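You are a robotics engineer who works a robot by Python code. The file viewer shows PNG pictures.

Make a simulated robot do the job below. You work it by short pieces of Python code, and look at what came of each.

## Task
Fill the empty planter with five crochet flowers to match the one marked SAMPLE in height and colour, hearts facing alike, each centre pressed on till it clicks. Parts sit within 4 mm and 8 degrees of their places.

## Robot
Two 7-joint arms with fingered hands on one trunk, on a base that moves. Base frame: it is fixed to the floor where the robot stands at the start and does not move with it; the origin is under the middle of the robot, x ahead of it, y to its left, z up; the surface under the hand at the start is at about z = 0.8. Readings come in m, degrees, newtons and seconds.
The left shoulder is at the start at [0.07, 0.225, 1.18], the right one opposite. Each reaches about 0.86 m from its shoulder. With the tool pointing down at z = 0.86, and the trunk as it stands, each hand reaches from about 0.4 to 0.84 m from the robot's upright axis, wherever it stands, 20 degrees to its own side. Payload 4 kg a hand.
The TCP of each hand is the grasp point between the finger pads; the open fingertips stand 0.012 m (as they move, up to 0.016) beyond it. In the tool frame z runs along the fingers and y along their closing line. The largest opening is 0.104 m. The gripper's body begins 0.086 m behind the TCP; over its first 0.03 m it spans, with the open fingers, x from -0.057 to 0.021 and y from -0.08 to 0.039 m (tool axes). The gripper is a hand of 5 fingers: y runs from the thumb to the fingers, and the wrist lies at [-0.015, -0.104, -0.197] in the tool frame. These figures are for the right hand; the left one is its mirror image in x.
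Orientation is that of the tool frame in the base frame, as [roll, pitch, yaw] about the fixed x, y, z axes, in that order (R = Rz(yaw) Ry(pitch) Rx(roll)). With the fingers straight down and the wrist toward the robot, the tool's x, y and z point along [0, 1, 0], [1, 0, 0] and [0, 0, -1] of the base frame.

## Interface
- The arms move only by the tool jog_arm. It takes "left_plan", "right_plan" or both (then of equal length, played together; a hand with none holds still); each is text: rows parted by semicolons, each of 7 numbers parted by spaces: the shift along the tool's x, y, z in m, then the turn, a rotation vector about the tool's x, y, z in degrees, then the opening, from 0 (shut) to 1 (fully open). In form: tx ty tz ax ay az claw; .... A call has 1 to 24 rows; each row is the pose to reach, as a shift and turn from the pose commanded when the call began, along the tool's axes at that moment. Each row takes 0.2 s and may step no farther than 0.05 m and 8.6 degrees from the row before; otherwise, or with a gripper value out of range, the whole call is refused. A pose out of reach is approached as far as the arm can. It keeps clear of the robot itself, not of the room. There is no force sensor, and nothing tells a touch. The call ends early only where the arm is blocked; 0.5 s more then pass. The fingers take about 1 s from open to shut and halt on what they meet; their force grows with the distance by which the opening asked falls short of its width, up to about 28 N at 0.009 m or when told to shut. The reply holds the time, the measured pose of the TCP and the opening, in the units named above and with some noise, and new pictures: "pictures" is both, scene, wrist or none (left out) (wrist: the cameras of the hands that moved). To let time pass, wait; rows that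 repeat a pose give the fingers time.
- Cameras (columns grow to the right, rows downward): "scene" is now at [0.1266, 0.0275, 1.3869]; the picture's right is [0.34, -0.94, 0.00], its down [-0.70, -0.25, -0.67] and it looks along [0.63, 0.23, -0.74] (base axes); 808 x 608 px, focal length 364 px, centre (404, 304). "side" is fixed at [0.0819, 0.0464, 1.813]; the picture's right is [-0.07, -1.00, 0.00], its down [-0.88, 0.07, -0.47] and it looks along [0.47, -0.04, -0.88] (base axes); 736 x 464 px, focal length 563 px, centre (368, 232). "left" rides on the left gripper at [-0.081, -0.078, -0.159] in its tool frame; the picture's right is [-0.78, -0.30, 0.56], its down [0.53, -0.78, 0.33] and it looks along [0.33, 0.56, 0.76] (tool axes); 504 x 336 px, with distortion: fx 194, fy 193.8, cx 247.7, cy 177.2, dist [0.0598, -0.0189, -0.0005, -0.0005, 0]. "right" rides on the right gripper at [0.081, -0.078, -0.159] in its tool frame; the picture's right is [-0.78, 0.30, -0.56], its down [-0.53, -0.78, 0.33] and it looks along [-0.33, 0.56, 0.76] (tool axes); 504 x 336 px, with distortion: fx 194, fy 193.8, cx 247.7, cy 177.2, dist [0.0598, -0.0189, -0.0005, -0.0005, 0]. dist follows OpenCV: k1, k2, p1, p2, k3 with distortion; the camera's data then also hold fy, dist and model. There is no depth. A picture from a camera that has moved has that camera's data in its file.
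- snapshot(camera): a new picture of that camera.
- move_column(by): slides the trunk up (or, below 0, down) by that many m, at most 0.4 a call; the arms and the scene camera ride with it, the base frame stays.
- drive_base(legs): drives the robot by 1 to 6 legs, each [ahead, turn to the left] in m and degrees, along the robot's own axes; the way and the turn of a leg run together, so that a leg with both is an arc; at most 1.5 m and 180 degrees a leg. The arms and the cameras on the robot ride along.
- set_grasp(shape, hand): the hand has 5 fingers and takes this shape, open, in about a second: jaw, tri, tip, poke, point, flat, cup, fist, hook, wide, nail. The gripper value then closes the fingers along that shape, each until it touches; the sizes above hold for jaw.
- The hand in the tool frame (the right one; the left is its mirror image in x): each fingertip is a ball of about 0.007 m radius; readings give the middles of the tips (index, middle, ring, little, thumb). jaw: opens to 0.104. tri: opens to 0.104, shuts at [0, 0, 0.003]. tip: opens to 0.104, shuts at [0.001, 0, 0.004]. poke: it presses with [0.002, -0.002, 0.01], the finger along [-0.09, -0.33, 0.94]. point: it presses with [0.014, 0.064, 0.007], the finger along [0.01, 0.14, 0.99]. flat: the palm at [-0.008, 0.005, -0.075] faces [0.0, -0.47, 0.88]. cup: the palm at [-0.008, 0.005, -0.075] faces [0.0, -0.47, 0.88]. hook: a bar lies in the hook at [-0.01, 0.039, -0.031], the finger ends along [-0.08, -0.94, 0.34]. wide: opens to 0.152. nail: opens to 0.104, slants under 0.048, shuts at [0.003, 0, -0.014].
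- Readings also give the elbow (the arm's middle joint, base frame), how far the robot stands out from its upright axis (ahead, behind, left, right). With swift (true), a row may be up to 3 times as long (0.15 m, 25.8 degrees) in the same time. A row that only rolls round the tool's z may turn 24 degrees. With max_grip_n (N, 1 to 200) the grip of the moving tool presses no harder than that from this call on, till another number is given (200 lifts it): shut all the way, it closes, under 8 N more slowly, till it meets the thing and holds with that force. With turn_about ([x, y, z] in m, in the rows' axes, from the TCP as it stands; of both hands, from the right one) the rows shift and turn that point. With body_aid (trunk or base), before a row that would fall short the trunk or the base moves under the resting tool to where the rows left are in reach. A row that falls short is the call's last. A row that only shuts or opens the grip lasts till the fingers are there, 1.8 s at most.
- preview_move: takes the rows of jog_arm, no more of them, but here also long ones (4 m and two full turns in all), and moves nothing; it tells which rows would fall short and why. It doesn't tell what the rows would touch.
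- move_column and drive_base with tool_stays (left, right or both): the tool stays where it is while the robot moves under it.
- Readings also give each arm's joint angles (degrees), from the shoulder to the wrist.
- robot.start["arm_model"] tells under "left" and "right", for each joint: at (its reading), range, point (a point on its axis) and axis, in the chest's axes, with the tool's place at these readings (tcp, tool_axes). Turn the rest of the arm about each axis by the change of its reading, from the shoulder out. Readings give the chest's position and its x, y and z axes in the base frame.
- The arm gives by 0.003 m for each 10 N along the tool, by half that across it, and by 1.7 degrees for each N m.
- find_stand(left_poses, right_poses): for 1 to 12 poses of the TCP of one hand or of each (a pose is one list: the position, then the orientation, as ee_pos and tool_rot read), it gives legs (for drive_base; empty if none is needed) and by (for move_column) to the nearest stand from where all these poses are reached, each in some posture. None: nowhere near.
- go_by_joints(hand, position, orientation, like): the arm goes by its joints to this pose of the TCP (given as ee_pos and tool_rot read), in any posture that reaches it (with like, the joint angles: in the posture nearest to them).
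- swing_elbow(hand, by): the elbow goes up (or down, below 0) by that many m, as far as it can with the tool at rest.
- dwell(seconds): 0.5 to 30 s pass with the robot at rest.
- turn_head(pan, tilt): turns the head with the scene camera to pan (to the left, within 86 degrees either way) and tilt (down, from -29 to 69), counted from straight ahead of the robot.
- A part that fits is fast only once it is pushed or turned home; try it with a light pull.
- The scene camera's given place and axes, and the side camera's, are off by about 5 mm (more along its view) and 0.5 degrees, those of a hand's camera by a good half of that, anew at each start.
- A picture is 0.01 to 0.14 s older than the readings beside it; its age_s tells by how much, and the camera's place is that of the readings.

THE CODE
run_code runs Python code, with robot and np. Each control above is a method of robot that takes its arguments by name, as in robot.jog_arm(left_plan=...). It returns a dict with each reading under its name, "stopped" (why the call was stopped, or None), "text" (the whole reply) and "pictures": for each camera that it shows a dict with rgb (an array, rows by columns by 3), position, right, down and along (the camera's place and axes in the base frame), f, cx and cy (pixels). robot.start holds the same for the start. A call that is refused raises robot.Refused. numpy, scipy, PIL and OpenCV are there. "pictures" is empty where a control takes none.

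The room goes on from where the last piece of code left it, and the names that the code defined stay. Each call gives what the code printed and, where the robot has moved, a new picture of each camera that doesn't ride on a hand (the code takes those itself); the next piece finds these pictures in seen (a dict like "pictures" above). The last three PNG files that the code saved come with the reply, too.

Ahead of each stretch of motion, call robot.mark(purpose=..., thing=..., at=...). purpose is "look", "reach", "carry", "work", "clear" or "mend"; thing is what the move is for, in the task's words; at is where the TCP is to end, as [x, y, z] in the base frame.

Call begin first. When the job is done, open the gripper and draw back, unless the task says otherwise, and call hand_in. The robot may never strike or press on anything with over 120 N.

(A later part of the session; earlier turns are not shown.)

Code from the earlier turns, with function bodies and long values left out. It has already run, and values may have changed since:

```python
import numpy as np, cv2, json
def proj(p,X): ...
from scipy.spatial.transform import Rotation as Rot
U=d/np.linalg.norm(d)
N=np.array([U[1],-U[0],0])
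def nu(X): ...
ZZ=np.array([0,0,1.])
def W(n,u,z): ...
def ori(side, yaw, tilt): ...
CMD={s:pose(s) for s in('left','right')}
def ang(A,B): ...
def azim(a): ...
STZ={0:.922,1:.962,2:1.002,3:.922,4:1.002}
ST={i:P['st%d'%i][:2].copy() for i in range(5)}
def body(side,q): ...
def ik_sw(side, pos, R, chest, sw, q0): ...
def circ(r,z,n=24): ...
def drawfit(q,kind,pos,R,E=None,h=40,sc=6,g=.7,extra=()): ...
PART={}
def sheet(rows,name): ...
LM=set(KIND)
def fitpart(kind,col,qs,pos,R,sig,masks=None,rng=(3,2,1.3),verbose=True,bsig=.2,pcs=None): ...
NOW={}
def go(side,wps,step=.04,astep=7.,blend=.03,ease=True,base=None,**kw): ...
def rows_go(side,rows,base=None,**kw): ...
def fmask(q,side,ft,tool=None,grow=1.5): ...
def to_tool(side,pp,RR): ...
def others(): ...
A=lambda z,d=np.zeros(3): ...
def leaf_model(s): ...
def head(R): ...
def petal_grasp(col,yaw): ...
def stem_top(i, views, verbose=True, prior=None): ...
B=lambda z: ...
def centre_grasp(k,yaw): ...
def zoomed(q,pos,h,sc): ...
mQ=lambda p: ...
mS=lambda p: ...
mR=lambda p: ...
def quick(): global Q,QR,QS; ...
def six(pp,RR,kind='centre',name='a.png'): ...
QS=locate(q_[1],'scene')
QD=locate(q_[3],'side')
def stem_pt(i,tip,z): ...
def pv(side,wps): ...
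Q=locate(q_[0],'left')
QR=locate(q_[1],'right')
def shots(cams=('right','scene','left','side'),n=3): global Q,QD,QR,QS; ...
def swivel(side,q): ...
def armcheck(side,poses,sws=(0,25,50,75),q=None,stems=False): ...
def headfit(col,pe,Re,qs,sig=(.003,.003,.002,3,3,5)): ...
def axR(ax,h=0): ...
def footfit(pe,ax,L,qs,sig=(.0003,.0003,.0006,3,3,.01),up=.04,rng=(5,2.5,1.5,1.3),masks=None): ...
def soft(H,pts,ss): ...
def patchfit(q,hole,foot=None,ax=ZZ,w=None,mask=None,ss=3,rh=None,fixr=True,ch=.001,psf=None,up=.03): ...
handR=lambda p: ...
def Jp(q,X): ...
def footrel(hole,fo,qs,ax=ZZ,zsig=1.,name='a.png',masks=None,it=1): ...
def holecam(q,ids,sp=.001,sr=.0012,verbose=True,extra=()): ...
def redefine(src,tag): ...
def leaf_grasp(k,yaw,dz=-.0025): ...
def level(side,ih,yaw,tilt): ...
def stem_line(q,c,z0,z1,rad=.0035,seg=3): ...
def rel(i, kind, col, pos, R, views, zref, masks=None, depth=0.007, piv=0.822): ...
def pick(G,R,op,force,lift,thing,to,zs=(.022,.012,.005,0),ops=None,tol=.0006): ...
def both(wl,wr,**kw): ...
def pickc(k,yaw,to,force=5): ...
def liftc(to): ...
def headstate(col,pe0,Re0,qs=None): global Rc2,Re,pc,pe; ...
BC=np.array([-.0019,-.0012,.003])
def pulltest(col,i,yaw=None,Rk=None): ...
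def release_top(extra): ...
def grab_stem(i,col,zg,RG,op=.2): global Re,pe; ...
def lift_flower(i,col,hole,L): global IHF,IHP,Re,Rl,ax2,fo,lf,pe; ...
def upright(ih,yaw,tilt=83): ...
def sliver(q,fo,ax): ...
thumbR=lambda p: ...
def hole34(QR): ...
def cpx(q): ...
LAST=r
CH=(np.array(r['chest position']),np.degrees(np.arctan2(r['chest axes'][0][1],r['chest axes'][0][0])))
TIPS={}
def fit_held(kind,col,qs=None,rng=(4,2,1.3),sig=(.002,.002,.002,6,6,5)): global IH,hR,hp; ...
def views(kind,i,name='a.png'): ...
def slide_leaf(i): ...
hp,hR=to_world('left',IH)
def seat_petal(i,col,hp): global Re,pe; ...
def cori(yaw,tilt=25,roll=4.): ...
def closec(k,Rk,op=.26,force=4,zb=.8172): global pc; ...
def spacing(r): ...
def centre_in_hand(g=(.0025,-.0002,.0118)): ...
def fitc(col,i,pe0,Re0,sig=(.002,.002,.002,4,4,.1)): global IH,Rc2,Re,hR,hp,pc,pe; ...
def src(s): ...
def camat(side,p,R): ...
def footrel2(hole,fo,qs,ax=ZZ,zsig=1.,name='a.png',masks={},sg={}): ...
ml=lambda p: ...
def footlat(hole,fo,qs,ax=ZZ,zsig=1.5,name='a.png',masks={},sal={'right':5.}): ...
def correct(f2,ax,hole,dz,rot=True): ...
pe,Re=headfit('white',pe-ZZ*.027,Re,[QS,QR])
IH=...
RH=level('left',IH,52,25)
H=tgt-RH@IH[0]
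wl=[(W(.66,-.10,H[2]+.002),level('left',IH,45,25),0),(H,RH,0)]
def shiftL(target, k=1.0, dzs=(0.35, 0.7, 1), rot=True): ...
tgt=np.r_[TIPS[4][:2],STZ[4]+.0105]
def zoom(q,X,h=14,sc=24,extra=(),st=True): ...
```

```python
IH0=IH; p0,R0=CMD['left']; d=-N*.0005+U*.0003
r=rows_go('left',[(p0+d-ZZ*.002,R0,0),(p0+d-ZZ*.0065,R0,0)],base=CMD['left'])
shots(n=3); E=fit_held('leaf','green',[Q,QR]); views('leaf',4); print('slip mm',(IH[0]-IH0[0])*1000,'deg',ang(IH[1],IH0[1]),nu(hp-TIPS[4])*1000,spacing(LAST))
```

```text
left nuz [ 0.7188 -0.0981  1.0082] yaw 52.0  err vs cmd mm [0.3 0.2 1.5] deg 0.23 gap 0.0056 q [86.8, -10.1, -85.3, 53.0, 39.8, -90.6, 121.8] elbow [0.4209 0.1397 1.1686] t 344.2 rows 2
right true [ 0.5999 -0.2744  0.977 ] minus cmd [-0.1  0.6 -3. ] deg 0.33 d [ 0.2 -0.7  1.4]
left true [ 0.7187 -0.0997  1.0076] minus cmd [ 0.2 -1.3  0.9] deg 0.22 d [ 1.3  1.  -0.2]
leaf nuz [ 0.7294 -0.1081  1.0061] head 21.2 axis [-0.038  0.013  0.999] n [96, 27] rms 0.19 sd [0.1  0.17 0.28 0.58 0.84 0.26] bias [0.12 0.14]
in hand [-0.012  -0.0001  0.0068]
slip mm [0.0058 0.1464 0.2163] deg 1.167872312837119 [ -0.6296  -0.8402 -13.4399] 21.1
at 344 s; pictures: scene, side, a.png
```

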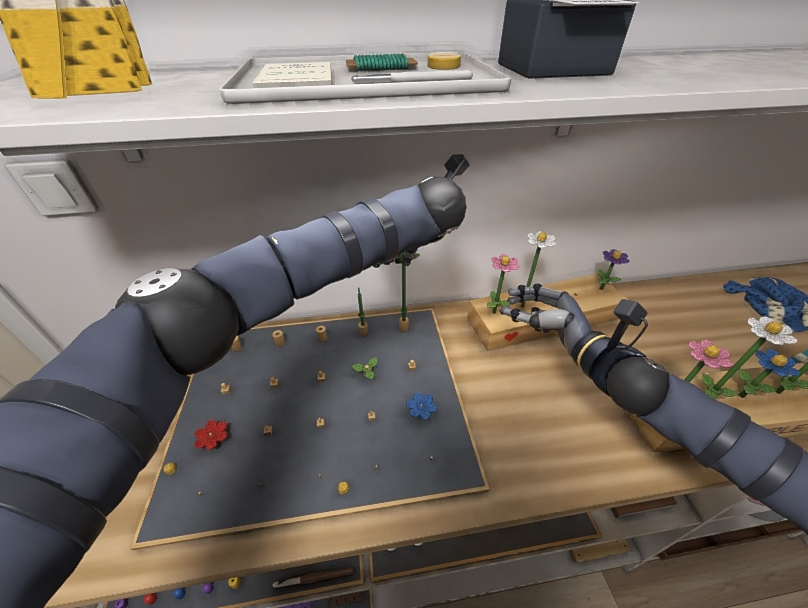

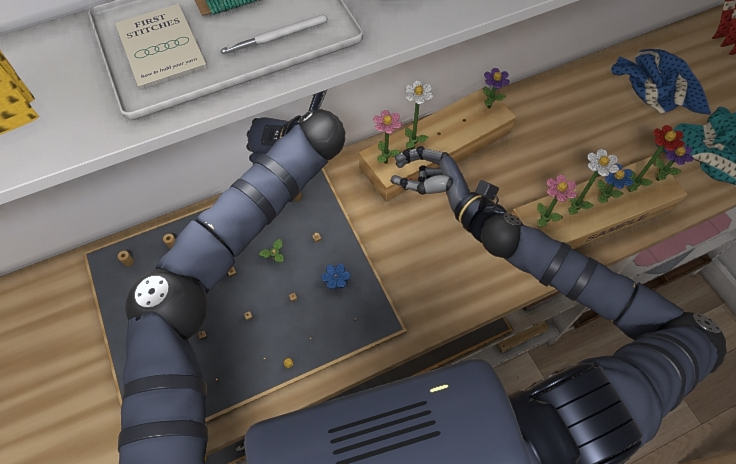

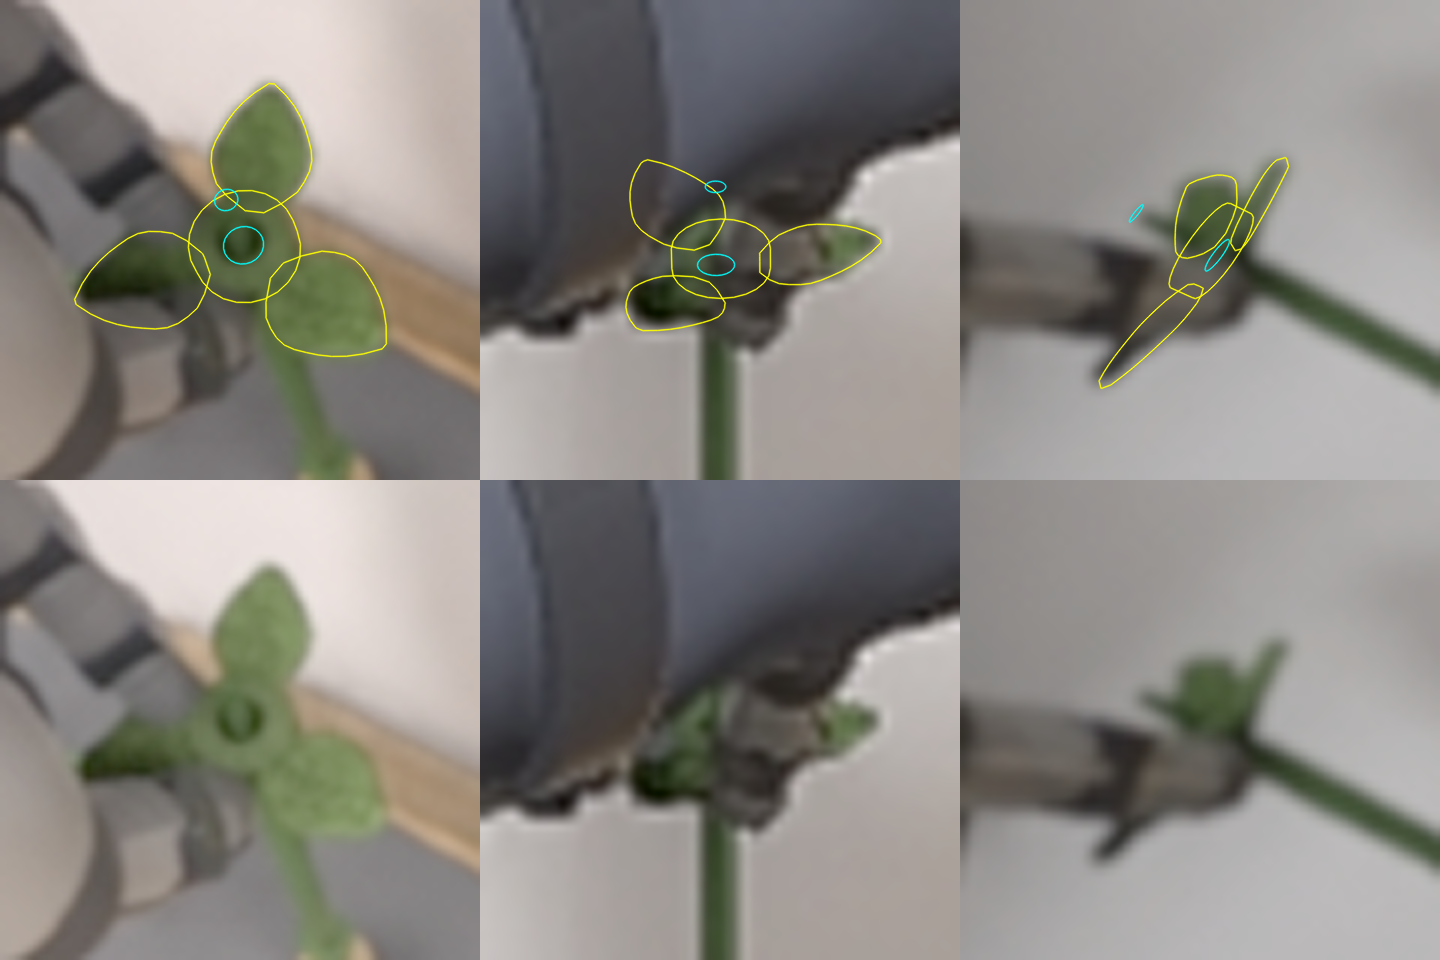

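```python
print(pv('left',[(NOW['left'][0]-ZZ*.13,NOW['left'][1],0)]))
r=slide_leaf(4); print(nu(hp-np.r_[ST[4],.875])*1000,spacing(LAST))
sheet([[Q['rgb'],QR['rgb']],[drawfit(Q,'leaf',hp,hR,h=45,sc=6),drawfit(QR,'leaf',hp,hR,h=30,sc=8)]],'a.png')
```

```text
every row is in reach
left nuz [ 0.7191 -0.097   0.8783] yaw 52.1  err vs cmd mm [0.2 0.7 1.1] deg 0.19 gap 0.0056 q [74.8, -12.5, -91.0, 45.5, 32.5, -80.0, 126.9] elbow [0.4046 0.1274 1.099 ] t 346.8 rows 11
right true [ 0.5999 -0.2743  0.9772] minus cmd [-0.1  0.7 -2.8] deg 0.33 d [ 0.1 -0.7  1.4]
left true [ 0.7193 -0.098   0.877 ] minus cmd [ 0.4 -0.4 -0.1] deg 0.20 d [1.2 0.9 0.6]
leaf nuz [ 0.7296 -0.1066  0.8764] head 20.4 axis [-0.028  0.04   0.999] n [92, 0, 29] rms 0.24 sd [0.13 0.2  0.38 0.66 0.68 0.27] bias [ 0.16  0.   -0.01]
in hand [-0.012  -0.0005  0.0059]
[-0.5125  0.5582  1.3985] 21.1
at 347 s; pictures: scene, side, a.png
```

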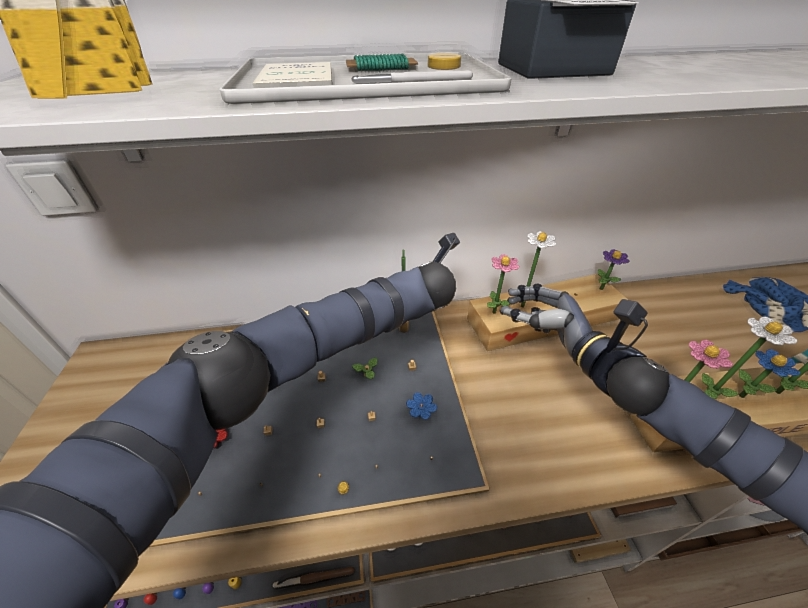

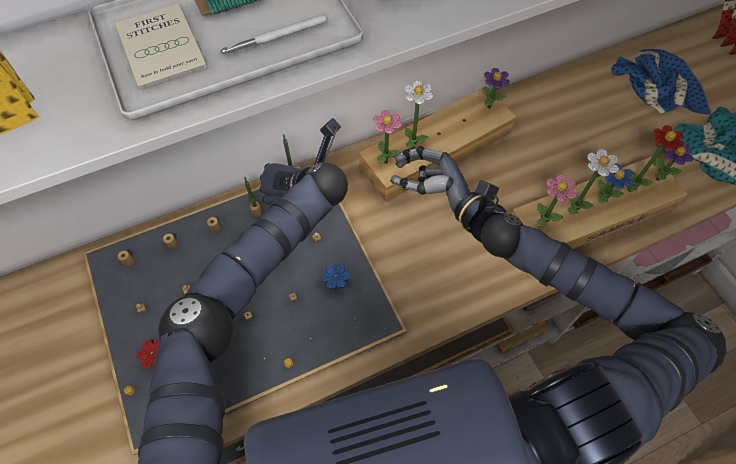

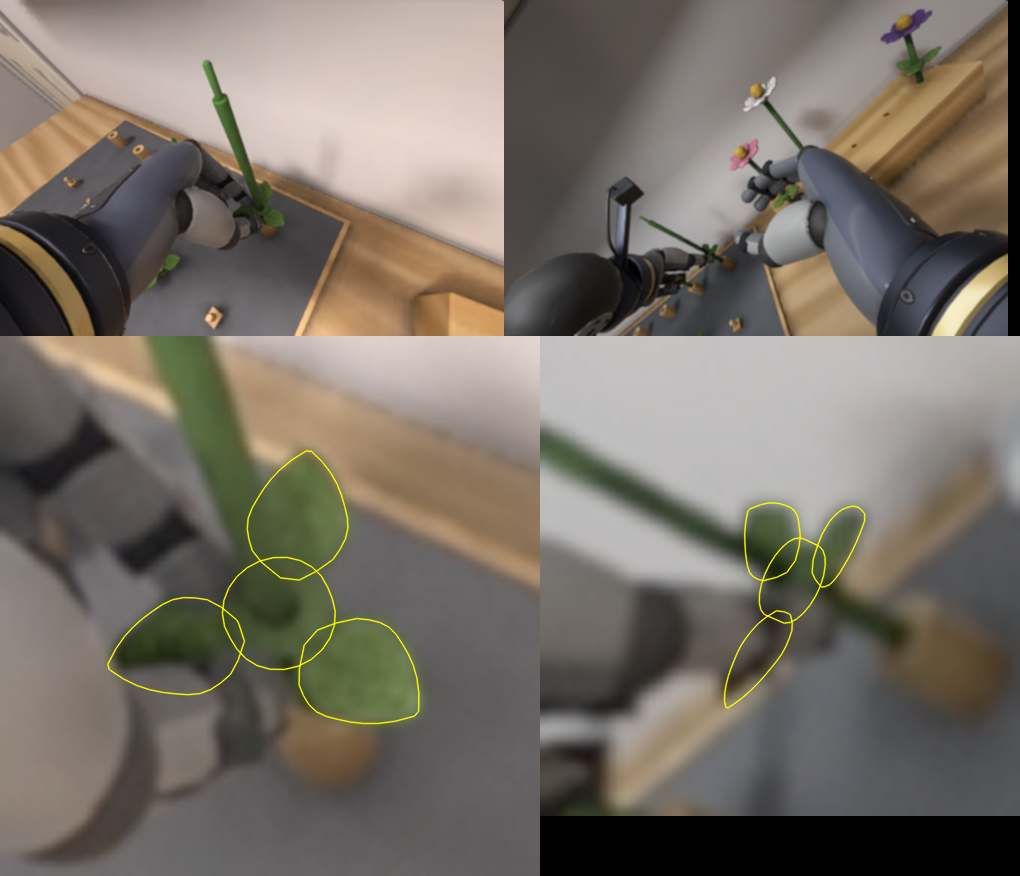

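```python
Gp,Rp=petal_grasp('red',head(PART['red'][1])+30); print(nu(Gp),head(PART['red'][1]))
p0,R0=CMD['left']; p0=p0-ZZ*.001
wl=[(p0+azim(154)*.02+ZZ*.014,R0,.24),(W(.645,-.055,.925),ori('left',50,25),.26),(Gp+ZZ*.05-U*.04+N*.012,Rp,.6),(Gp+ZZ*.03,Rp,.6)]
print(pv('left',wl+[(Gp,Rp,.6)]))
robot.mark(purpose='clear',thing='leaves',at=wl[1][0].tolist())
r=rows_go('left',[(p0,R0,.24),(p0+azim(154)*.008+ZZ*.005,R0,.24)],base=CMD['left'])
robot.mark(purpose='reach',thing='red petals',at=Gp.tolist())
r=go('left',wl,base=CMD['left'],step=.038,blend=.03)
shots(n=3); ft=np.array(LAST['left_fingertips'])
pp,pR,E=fitpart('petal','red',[Q,QS],*PART['red'],[.002,.002,.001,2,2,5],masks=[fmask(Q,'left',ft),fmask(QS,'left',ft,tool=NOW['left'])]); print(nu(PART['red'][0]))
lf4=fitpart('leaf','green',[QS,QR],np.r_[ST[4],.875],hR,[.002,.002,.003,3,3,10],rng=(5,3,2,1.3))
sheet([[Q['rgb'],drawfit(Q,'petal',pp,pR,h=45,sc=4),drawfit(QR,'leaf',*lf4[:2],h=24,sc=7)]],'a.png')
```

```text
[0.5175 0.2541 0.8281] 13.440151051779942
every row is in reach
left nuz [ 0.7128 -0.0935  0.8834] yaw 52.1  err vs cmd mm [1.1 0.6 2.2] deg 0.26 gap 0.0249 q [76.0, -10.6, -92.7, 49.8, 34.4, -81.6, 128.8] elbow [0.4103 0.1395 1.105 ] t 348.6 rows 2
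left nuz [0.5182 0.256  0.8577] yaw 43.3  err vs cmd mm [ 0.7  1.9 -0.4] deg 0.28 gap 0.0624 q [69.5, 67.1, -100.1, 128.1, 18.7, -70.7, 133.1] elbow [0.2404 0.5124 1.1309] t 351.7 rows 13
right true [ 0.6    -0.2742  0.9778] minus cmd [ 0.   0.8 -2.2] deg 0.33 d [-0.2 -0.8  1.4]
left true [0.5176 0.2547 0.8582] minus cmd [0.2 0.6 0.1] deg 0.29 d [ 0.8  0.6 -1.1]
petal nuz [0.5191 0.253  0.8251] head 13.8 axis [ 0.013 -0.007  1.   ] n [95, 39] rms 0.15 sd [0.15 0.22 0.58 0.8  0.96 0.33] bias [ 0.08 -0.1 ]
[0.5188 0.2527 0.8258]
leaf nuz [ 0.7299 -0.1069  0.875 ] head 20.4 axis [-0.005 -0.003  1.   ] n [56, 57] rms 0.45 sd [0.4  0.33 0.35 0.81 0.8  0.7 ] bias [0.1  0.24]
at 352 s; pictures: scene, side, a.png
```

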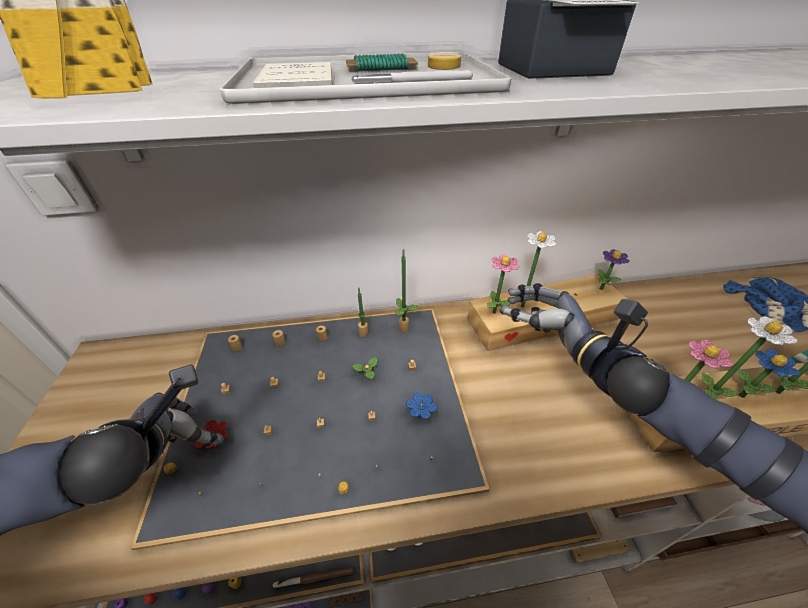

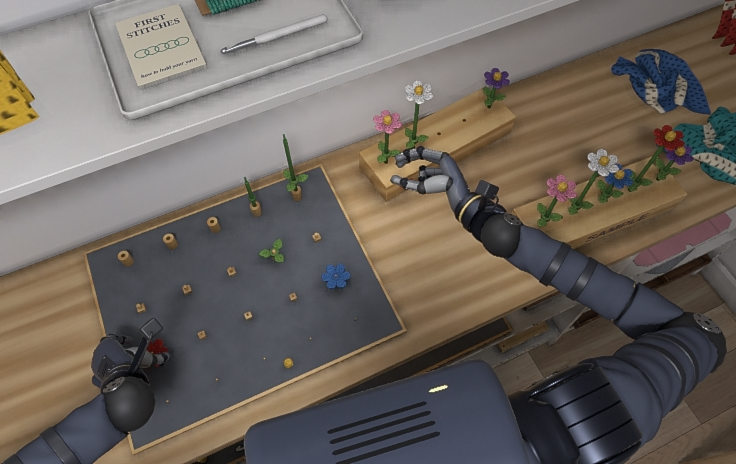

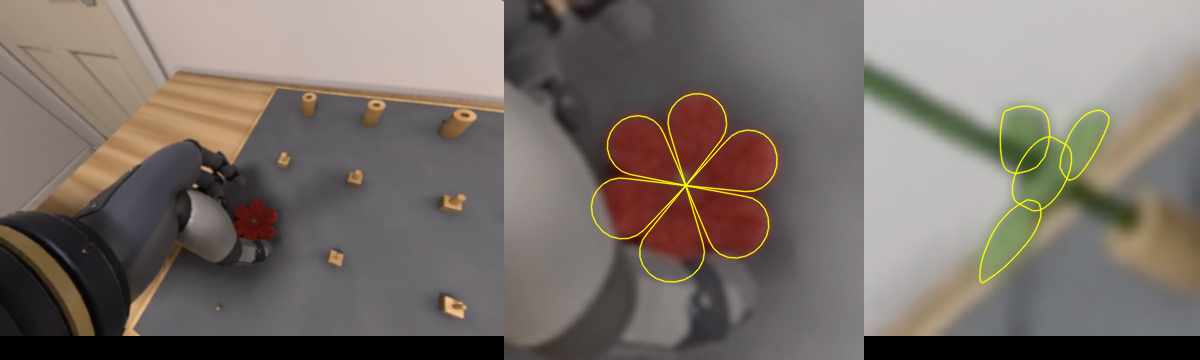

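```python
r=pick(Gp,Rp,.6,5,.03,'red petals',np.r_[ST[4],1.01],zs=(.02,.011,.004,0))
LM.discard('red')
if r:
    shots(('left','scene','right'),n=3); IH=to_tool('left',PART['red'][0]+ZZ*.03,PART['red'][1]); E=fit_held('petal','red',[Q,QS]); print(spacing(LAST))
    sheet([[drawfit(Q,'petal',hp,hR,h=45,sc=6),drawfit(QS,'petal',hp,hR,h=30,sc=9)]],'a.png')
```

```text
left nuz [0.5192 0.2548 0.8286] yaw 43.4  err vs cmd mm [1.7 0.7 0.4] deg 0.52 gap 0.0624 q [67.0, 64.9, -102.5, 124.7, 14.7, -69.3, 135.8] elbow [0.2451 0.5104 1.122 ] t 352.9 rows 4
left true [0.5177 0.2547 0.8286] minus cmd [0.2 0.6 0.5] deg 0.51 d [-0.6  1.2 -0.7]
off mm [-0.23 -0.57 -0.46]
left nuz [0.5183 0.2548 0.8287] yaw 43.4  err vs cmd mm [0.8 0.7 0.6] deg 0.23 gap 0.0487 q [66.9, 65.0, -102.4, 124.7, 14.7, -68.8, 136.0] elbow [0.2435 0.5044 1.1227] t 354.1 rows 2
[-0.0001, 0.0299, 0.0042] [0.0003, -0.0329, 0.0032]
left nuz [0.5175 0.2545 0.8586] yaw 43.6  err vs cmd mm [0.  0.4 0.5] deg 0.23 gap 0.0474 q [69.4, 66.9, -100.1, 128.2, 18.7, -71.2, 133.4] elbow [0.2379 0.5142 1.1298] t 355.4 rows 4
left true [0.5174 0.2539 0.8581] minus cmd [-0.1 -0.3 -0. ] deg 0.23 d [0.6 0.5 0.2]
right true [ 0.6001 -0.2741  0.9777] minus cmd [ 0.1  0.9 -2.3] deg 0.33 d [-0.1 -0.8  1.5]
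petal nuz [0.5191 0.2529 0.8554] head 15.4 axis [ 0.002 -0.011  1.   ] n [98, 37] rms 0.24 sd [0.16 0.28 0.66 0.75 0.92 0.29] bias [ 0.02 -0.24]
in hand [-0.0006  0.0006  0.0033]
62.8
at 355 s; pictures: scene, side, a.png
```

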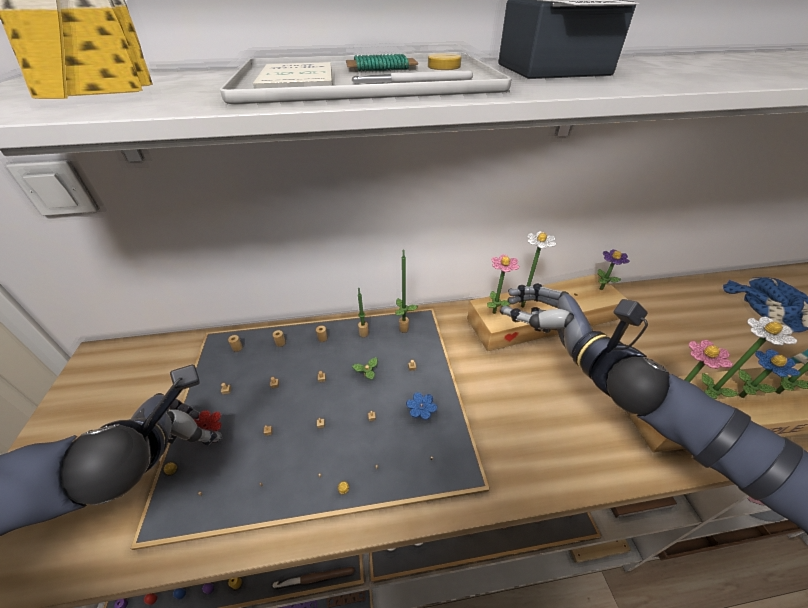

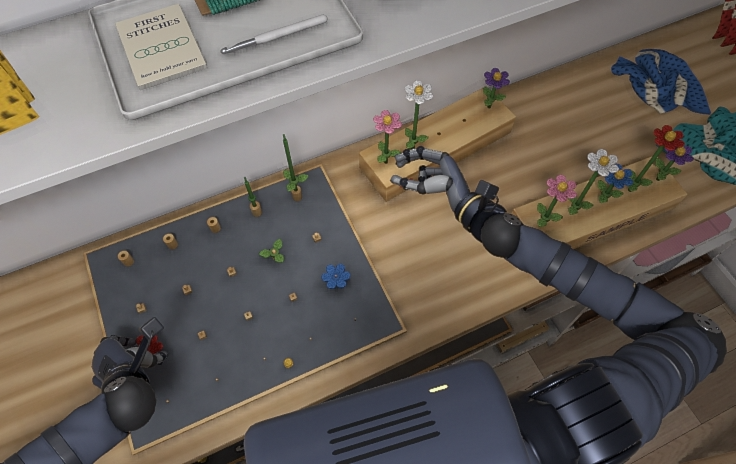

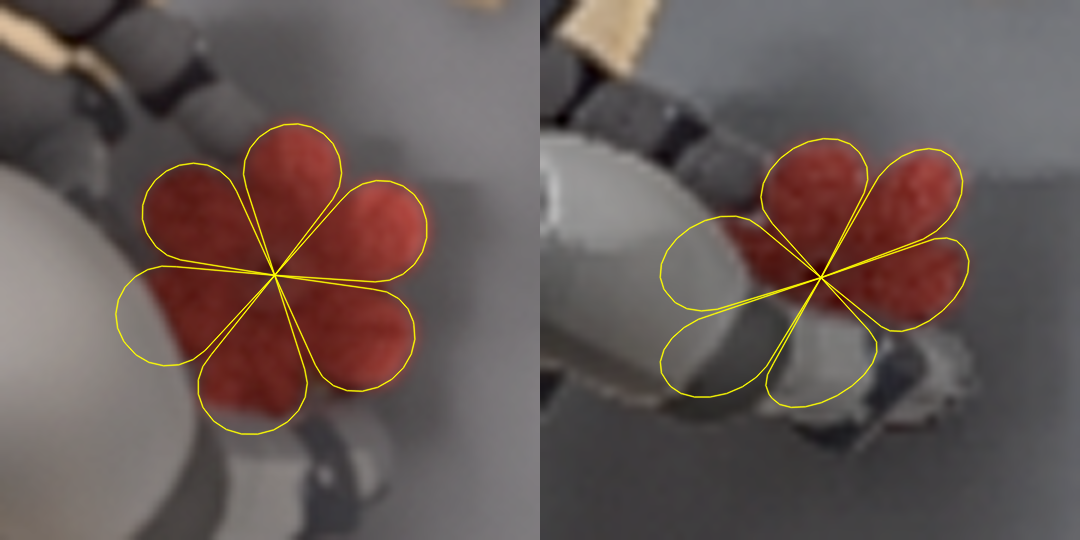

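```python
RH=level('left',IH,33,25); tgt=TIPS[4]+ZZ*.014; H=tgt-RH@IH[0]; print(nu(H))
wl=[(W(.545,.20,.90),level('left',IH,42,25),0),(W(.685,-.045,H[2]+.002),RH,0),(H,RH,0)]; print(pv('left',wl))
r=go('left',wl,step=.036,blend=.035)
shots(n=4); E=fit_held('petal','red'); views('petal',4)
off=rel(4,'petal','red',hp,hR,[(Q,.90,.94),(QS,.96,.998),(QR,.96,.998)],STZ[4]+.0175); print(nu(hp-TIPS[4])*1000,spacing(LAST))
```

```text
[ 0.7285 -0.106   1.0362]
every row is in reach
left nuz [ 0.7287 -0.1047  1.0381] yaw 32.9  err vs cmd mm [0.2 1.2 1.9] deg 0.19 gap 0.0474 q [90.0, -1.5, -85.3, 61.1, 47.6, -76.6, 108.0] elbow [0.4319 0.1893 1.1887] t 358.8 rows 15
right true [ 0.6002 -0.2743  0.9776] minus cmd [ 0.2  0.7 -2.4] deg 0.34 d [-0.  -0.7  1.5]
left true [ 0.7284 -0.1063  1.0376] minus cmd [-0.1 -0.4  1.4] deg 0.18 d [ 1.5  0.7 -0.1]
petal nuz [ 0.7295 -0.1073  1.0346] head 3.6 axis [-0.01  -0.006  1.   ] n [93, 21, 33] rms 0.22 sd [0.1  0.11 0.19 0.56 0.5  0.28] bias [-0.15  0.01  0.06]
in hand [0.     0.0005 0.0032]
left no stem
scene az -8 part 0.24 stem -0.01 [ 0.09 -0.08 -0.05] n 35
right az 40 part -0.65 stem 0.06 [0.03 0.02 0.11] n 51
part - stem mm [-1.15 -0.07] stem lean [ 0.09 -0.  ] sd [0.44 0.23]
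[-0.5777  0.008  15.1251] 62.6
at 359 s; pictures: scene, side, a.png
```

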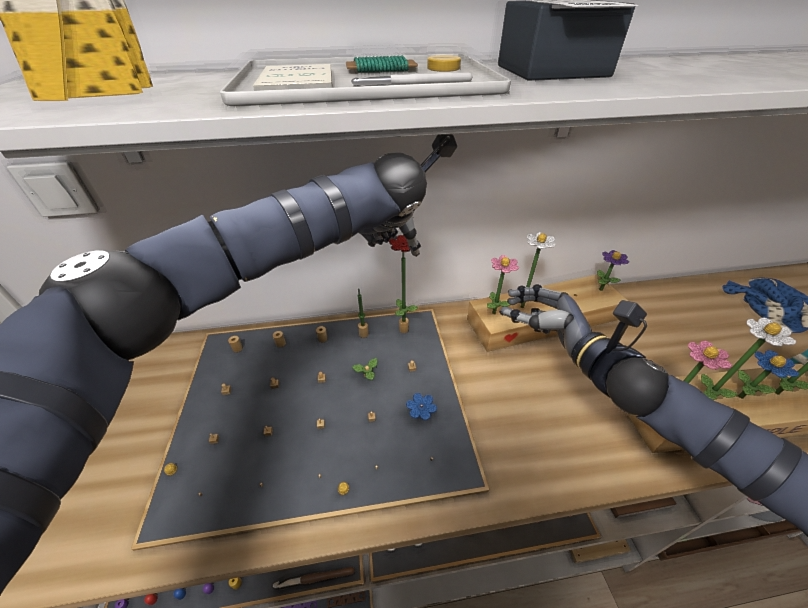

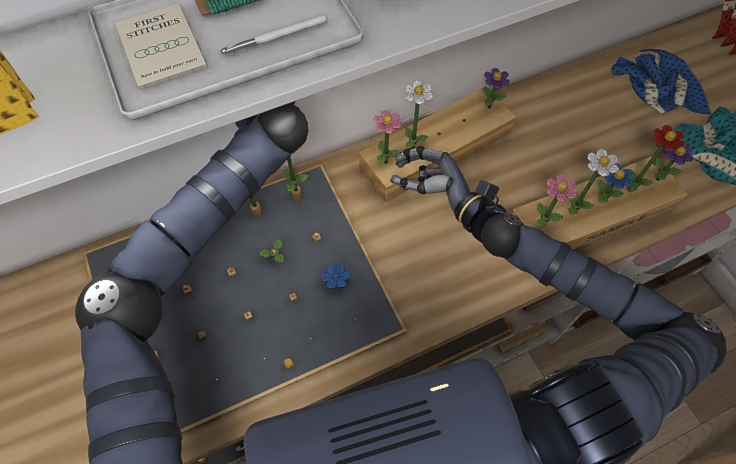

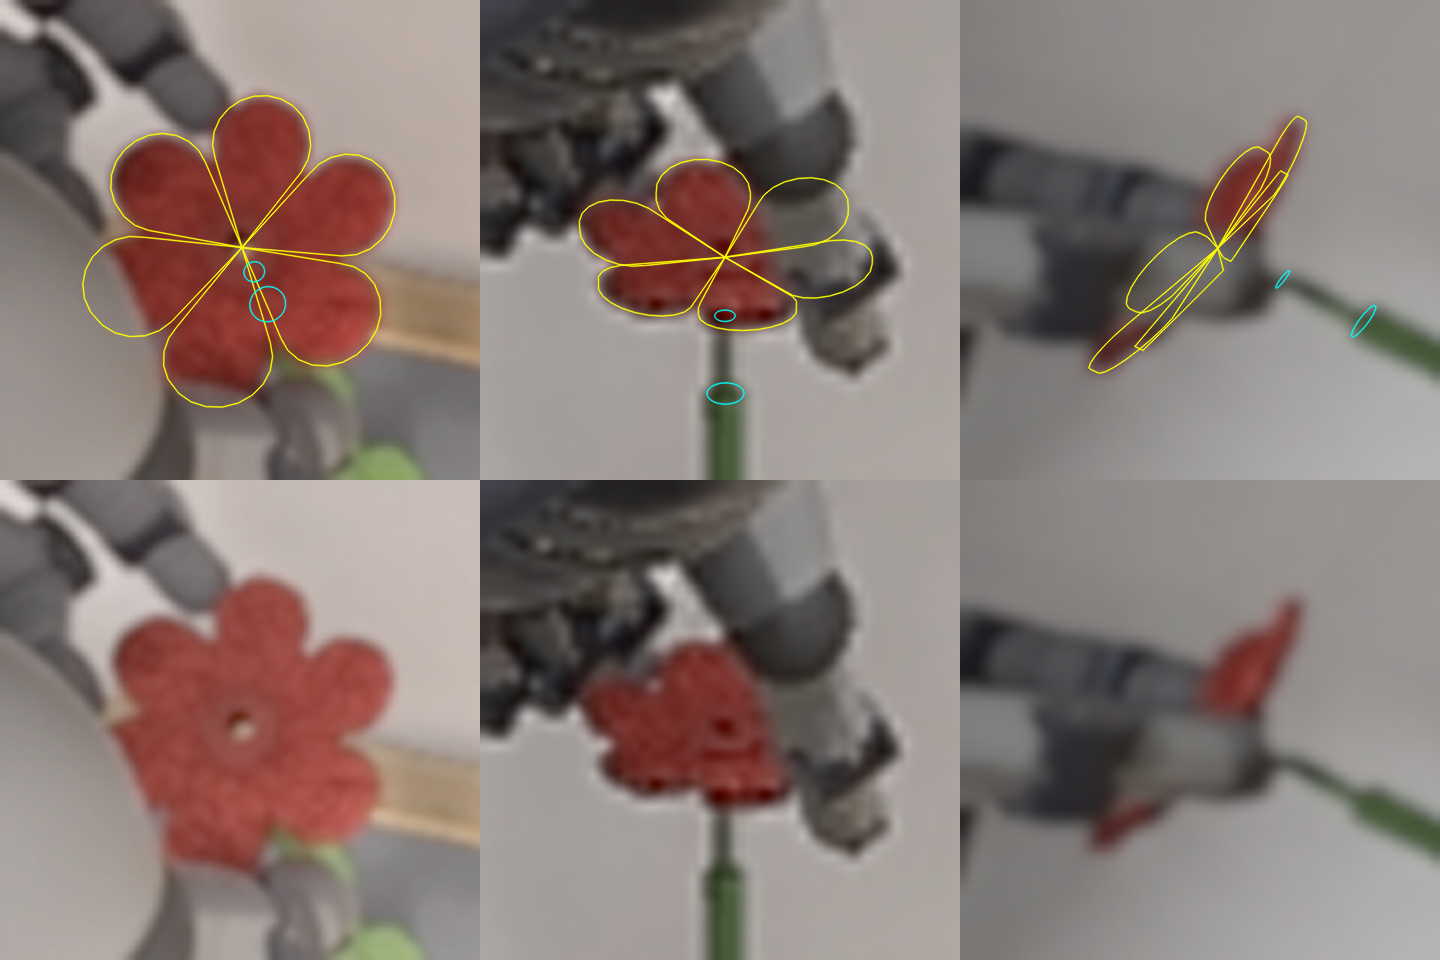

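```python
IH0=IH; p0,R0=CMD['left']; d=N*.0007
r=rows_go('left',[(p0+d-ZZ*z,R0,0) for z in(.002,.007,.0125)],base=CMD['left'])
shots(n=3); E=fit_held('petal','red'); views('petal',4); print('slip mm',(IH[0]-IH0[0])*1000,'deg',ang(IH[1],IH0[1]),nu(hp-TIPS[4])*1000,spacing(LAST))
```

```text
left nuz [ 0.7291 -0.1052  1.0275] yaw 32.9  err vs cmd mm [-0.1  0.8  3.8] deg 0.16 gap 0.0474 q [89.5, -1.5, -86.9, 61.1, 47.6, -75.4, 109.1] elbow [0.432  0.1887 1.1851] t 359.7 rows 3
right true [ 0.6    -0.2746  0.9775] minus cmd [-0.   0.4 -2.5] deg 0.33 d [ 0.2 -0.8  1.3]
left true [ 0.7291 -0.1075  1.0268] minus cmd [-0.1 -1.6  3.1] deg 0.13 d [ 2.3  0.6 -0.1]
petal nuz [ 0.7307 -0.1081  1.0224] head 3.5 axis [-0.024  0.002  1.   ] n [92, 24, 31] rms 0.23 sd [0.1  0.12 0.2  0.49 0.51 0.28] bias [ 0.    0.13 -0.06]
in hand [0.0007 0.0011 0.0045]
slip mm [0.7045 0.6181 1.2695] deg 0.8749067710510853 [ 0.6006 -0.7792  2.9399] 62.6
at 360 s; pictures: scene, side, a.png
```

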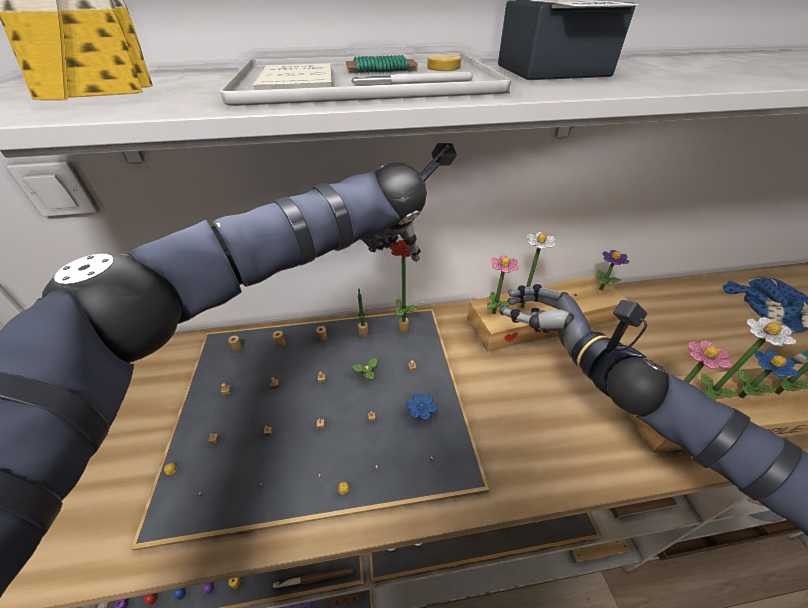

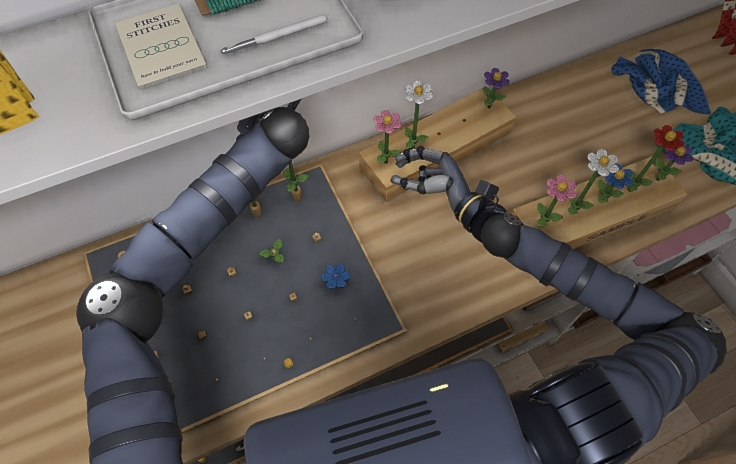

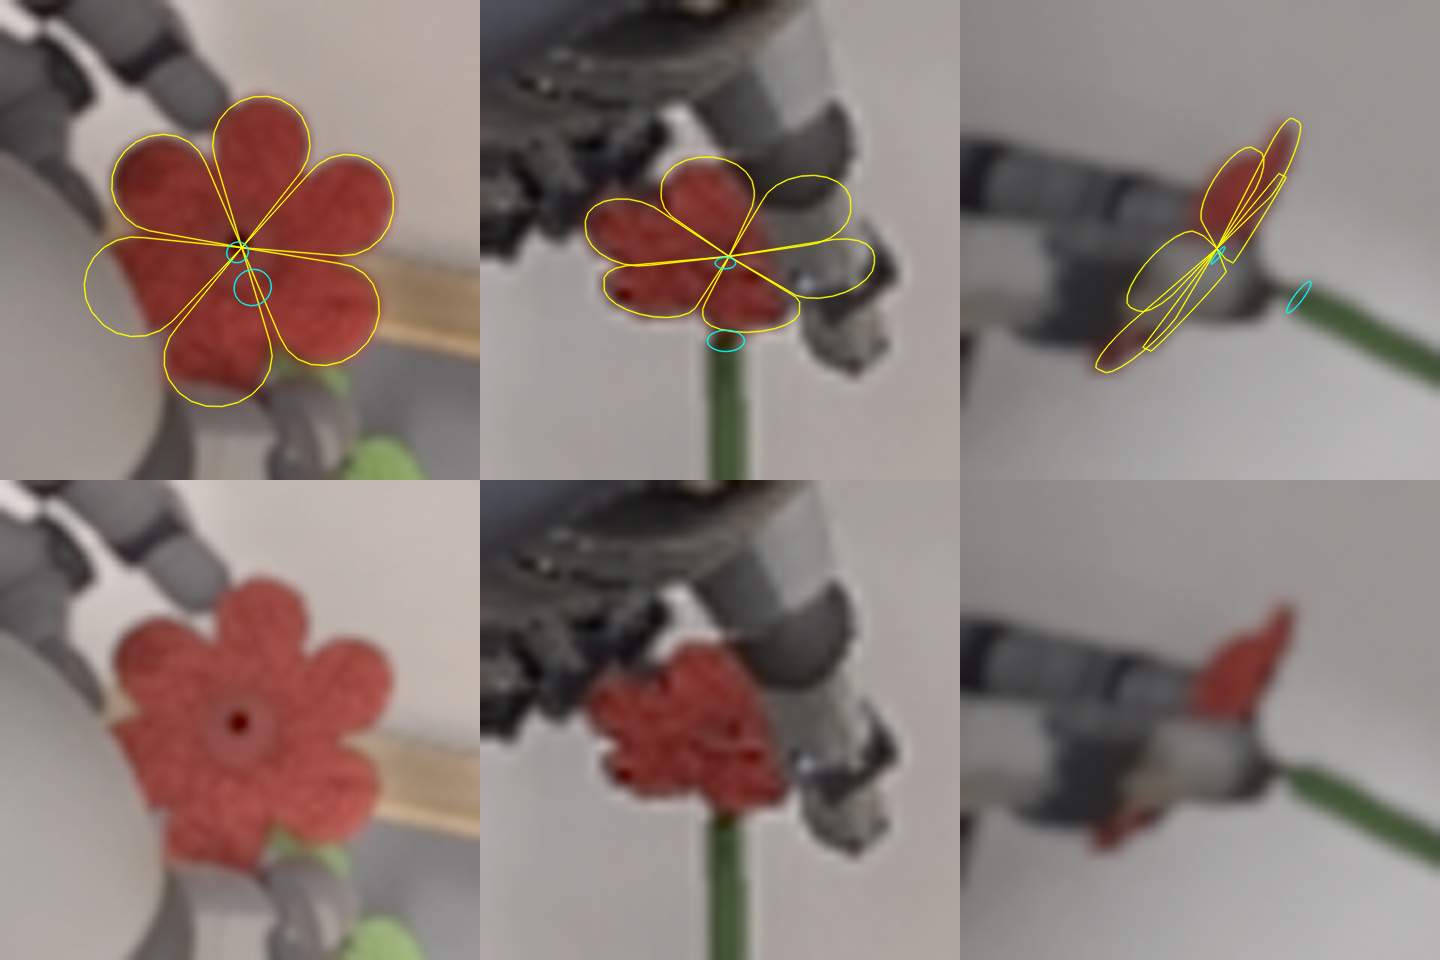

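```python
seat_petal(4,'red',hp); pe0,Re0=pe.copy(),Re.copy()
print(nu(PART['c3'][0]),nu(PART['c4'][0]),LM)
```

```text
left nuz [ 0.7303 -0.106   1.0132] yaw 32.8  err vs cmd mm [ 1.  -0.   1.6] deg 0.17 gap 0.0474 q [88.3, -1.4, -87.3, 61.0, 46.5, -74.6, 109.6] elbow [0.4273 0.188  1.1802] t 360.8 rows 4
left nuz [ 0.7291 -0.1043  1.0409] yaw 32.8  err vs cmd mm [-0.1  1.7  2.3] deg 0.19 gap 0.0614 q [90.4, -1.6, -85.4, 60.8, 47.9, -76.6, 107.8] elbow [0.4338 0.1852 1.1907] t 362.6 rows 3
right true [ 0.5998 -0.2745  0.9778] minus cmd [-0.2  0.5 -2.2] deg 0.34 d [ 0.2 -0.8  1.3]
left true [ 0.7294 -0.1066  1.0404] minus cmd [ 0.1 -0.6  1.8] deg 0.18 d [ 2.3  0.3 -0.1]
petal nuz [ 0.7302 -0.1074  1.01  ] head 3.6 axis [-0.004 -0.007  1.   ] n [95, 51, 73] rms 0.18 sd [0.11 0.1  0.11 0.39 0.36 0.28] bias [-0.09 -0.06  0.08]
[0.4756 0.3099 0.8092] [0.4042 0.0365 0.8092] {'ho2', 'ho3', 'lp3', 'c4', 'c3', 'ho0', 'stem4', 'blue', 'stem3', 'ho1', 'ho4'}
at 363 s; pictures: scene, side, a.png
```

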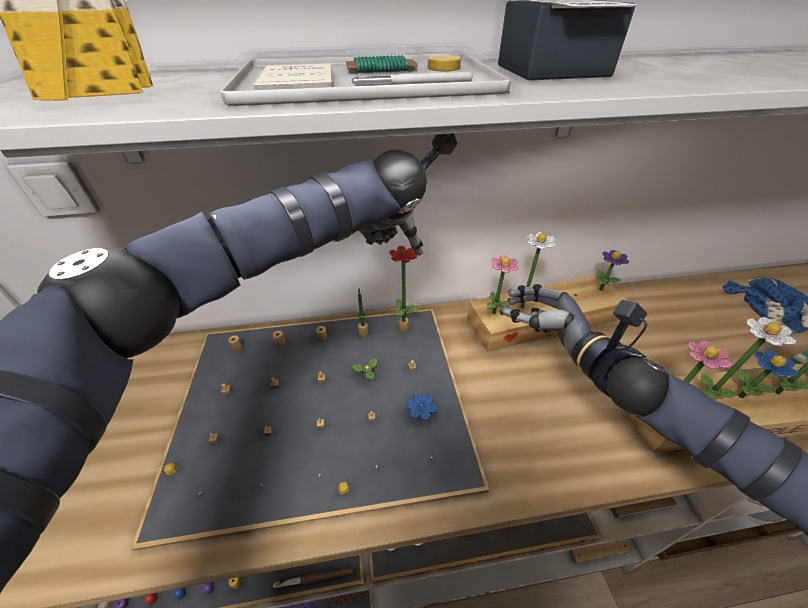

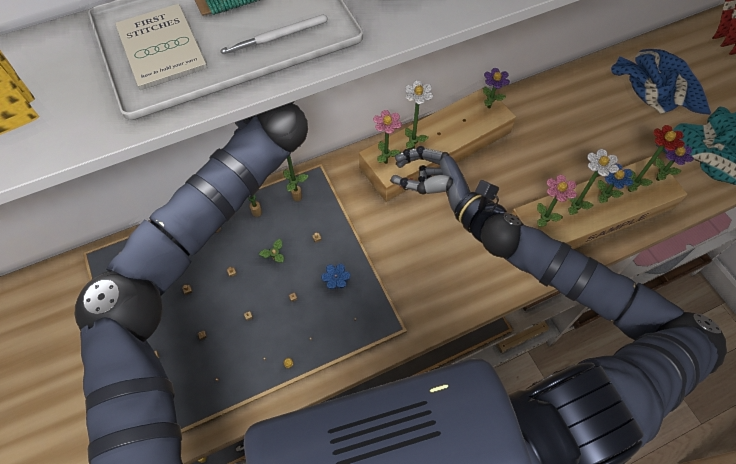

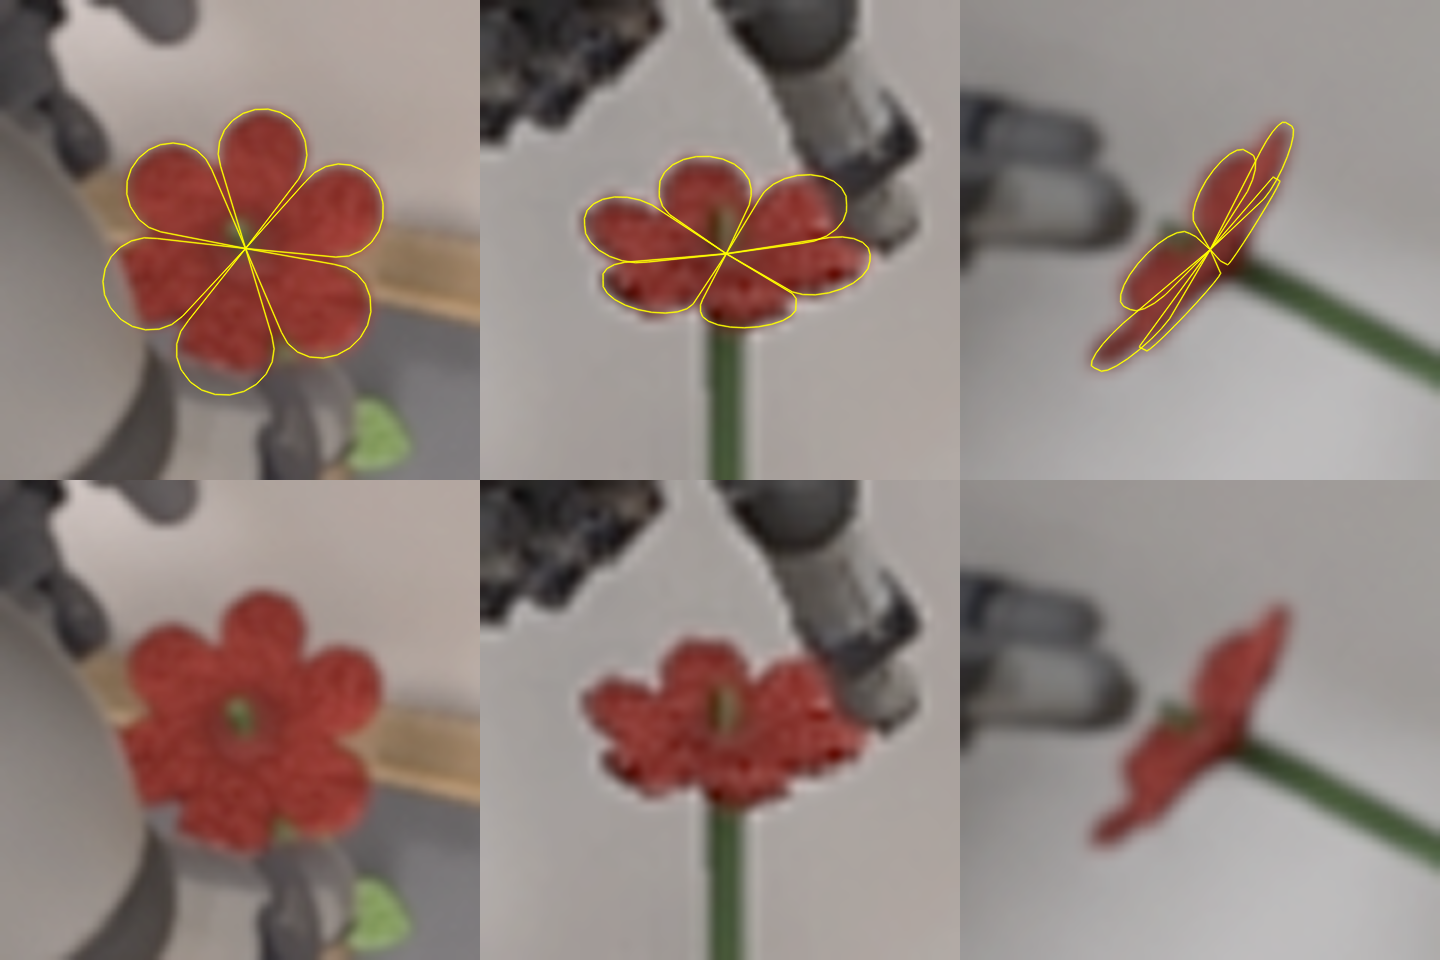

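```python
for yaw in(-15,0,15):
    Rk=cori(yaw); G=np.r_[PART['c4'][0][:2],.8172]-Rk@BC
    print(yaw,pv('left',[(W(.62,-.06,1.035),ori('left',25,25),.4),(G+ZZ*.03,Rk,.26),(G,Rk,.26)]))
    qq,e=ik_sw('left',G,Rk,CH,swivel('left',np.array(LAST['left_joint angles'])),np.array(LAST['left_joint angles'])); print(qq.round(),{k:v.round(3) for k,v in body('left',qq).items()})
Rk=cori(-15); print(pv('left',[(np.r_[ST[4],1.04],Rk,0),(np.r_[ST[4],1.018],Rk,0)]))
sheet([[drawfit(q,'centre',*PART[k],h=12,sc=16) for k in('c3','c4') for q in(QS,QD)]],'a.png')
```

```text
-15 every row is in reach
[ 55.  51. -99. 131.   8. -49.  98.] {'tcp': array([0.406, 0.039, 0.819]), 'cam': array([0.317, 0.056, 0.992]), 'wrist': array([0.319, 0.163, 0.984]), 'elbow': array([0.283, 0.463, 1.056]), 'thumb': array([0.348, 0.055, 0.815]), 'fing': array([0.474, 0.04 , 0.815])}
0 every row is in reach
[  60.   45. -108.  134.   -1.  -68.  119.] {'tcp': array([0.405, 0.04 , 0.819]), 'cam': array([0.315, 0.033, 0.992]), 'wrist': array([0.289, 0.136, 0.984]), 'elbow': array([0.312, 0.438, 1.055]), 'thumb': array([0.345, 0.04 , 0.815]), 'fing': array([0.471, 0.058, 0.815])}
15 every row is in reach
[  64.   35. -115.  134.   -1.  -87.  137.] {'tcp': array([0.404, 0.04 , 0.819]), 'cam': array([0.319, 0.01 , 0.992]), 'wrist': array([0.267, 0.103, 0.984]), 'elbow': array([0.349, 0.394, 1.055]), 'thumb': array([0.347, 0.024, 0.815]), 'fing': array([0.463, 0.074, 0.815])}
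every row is in reach
at 363 s; pictures: scene, side, a.png
```

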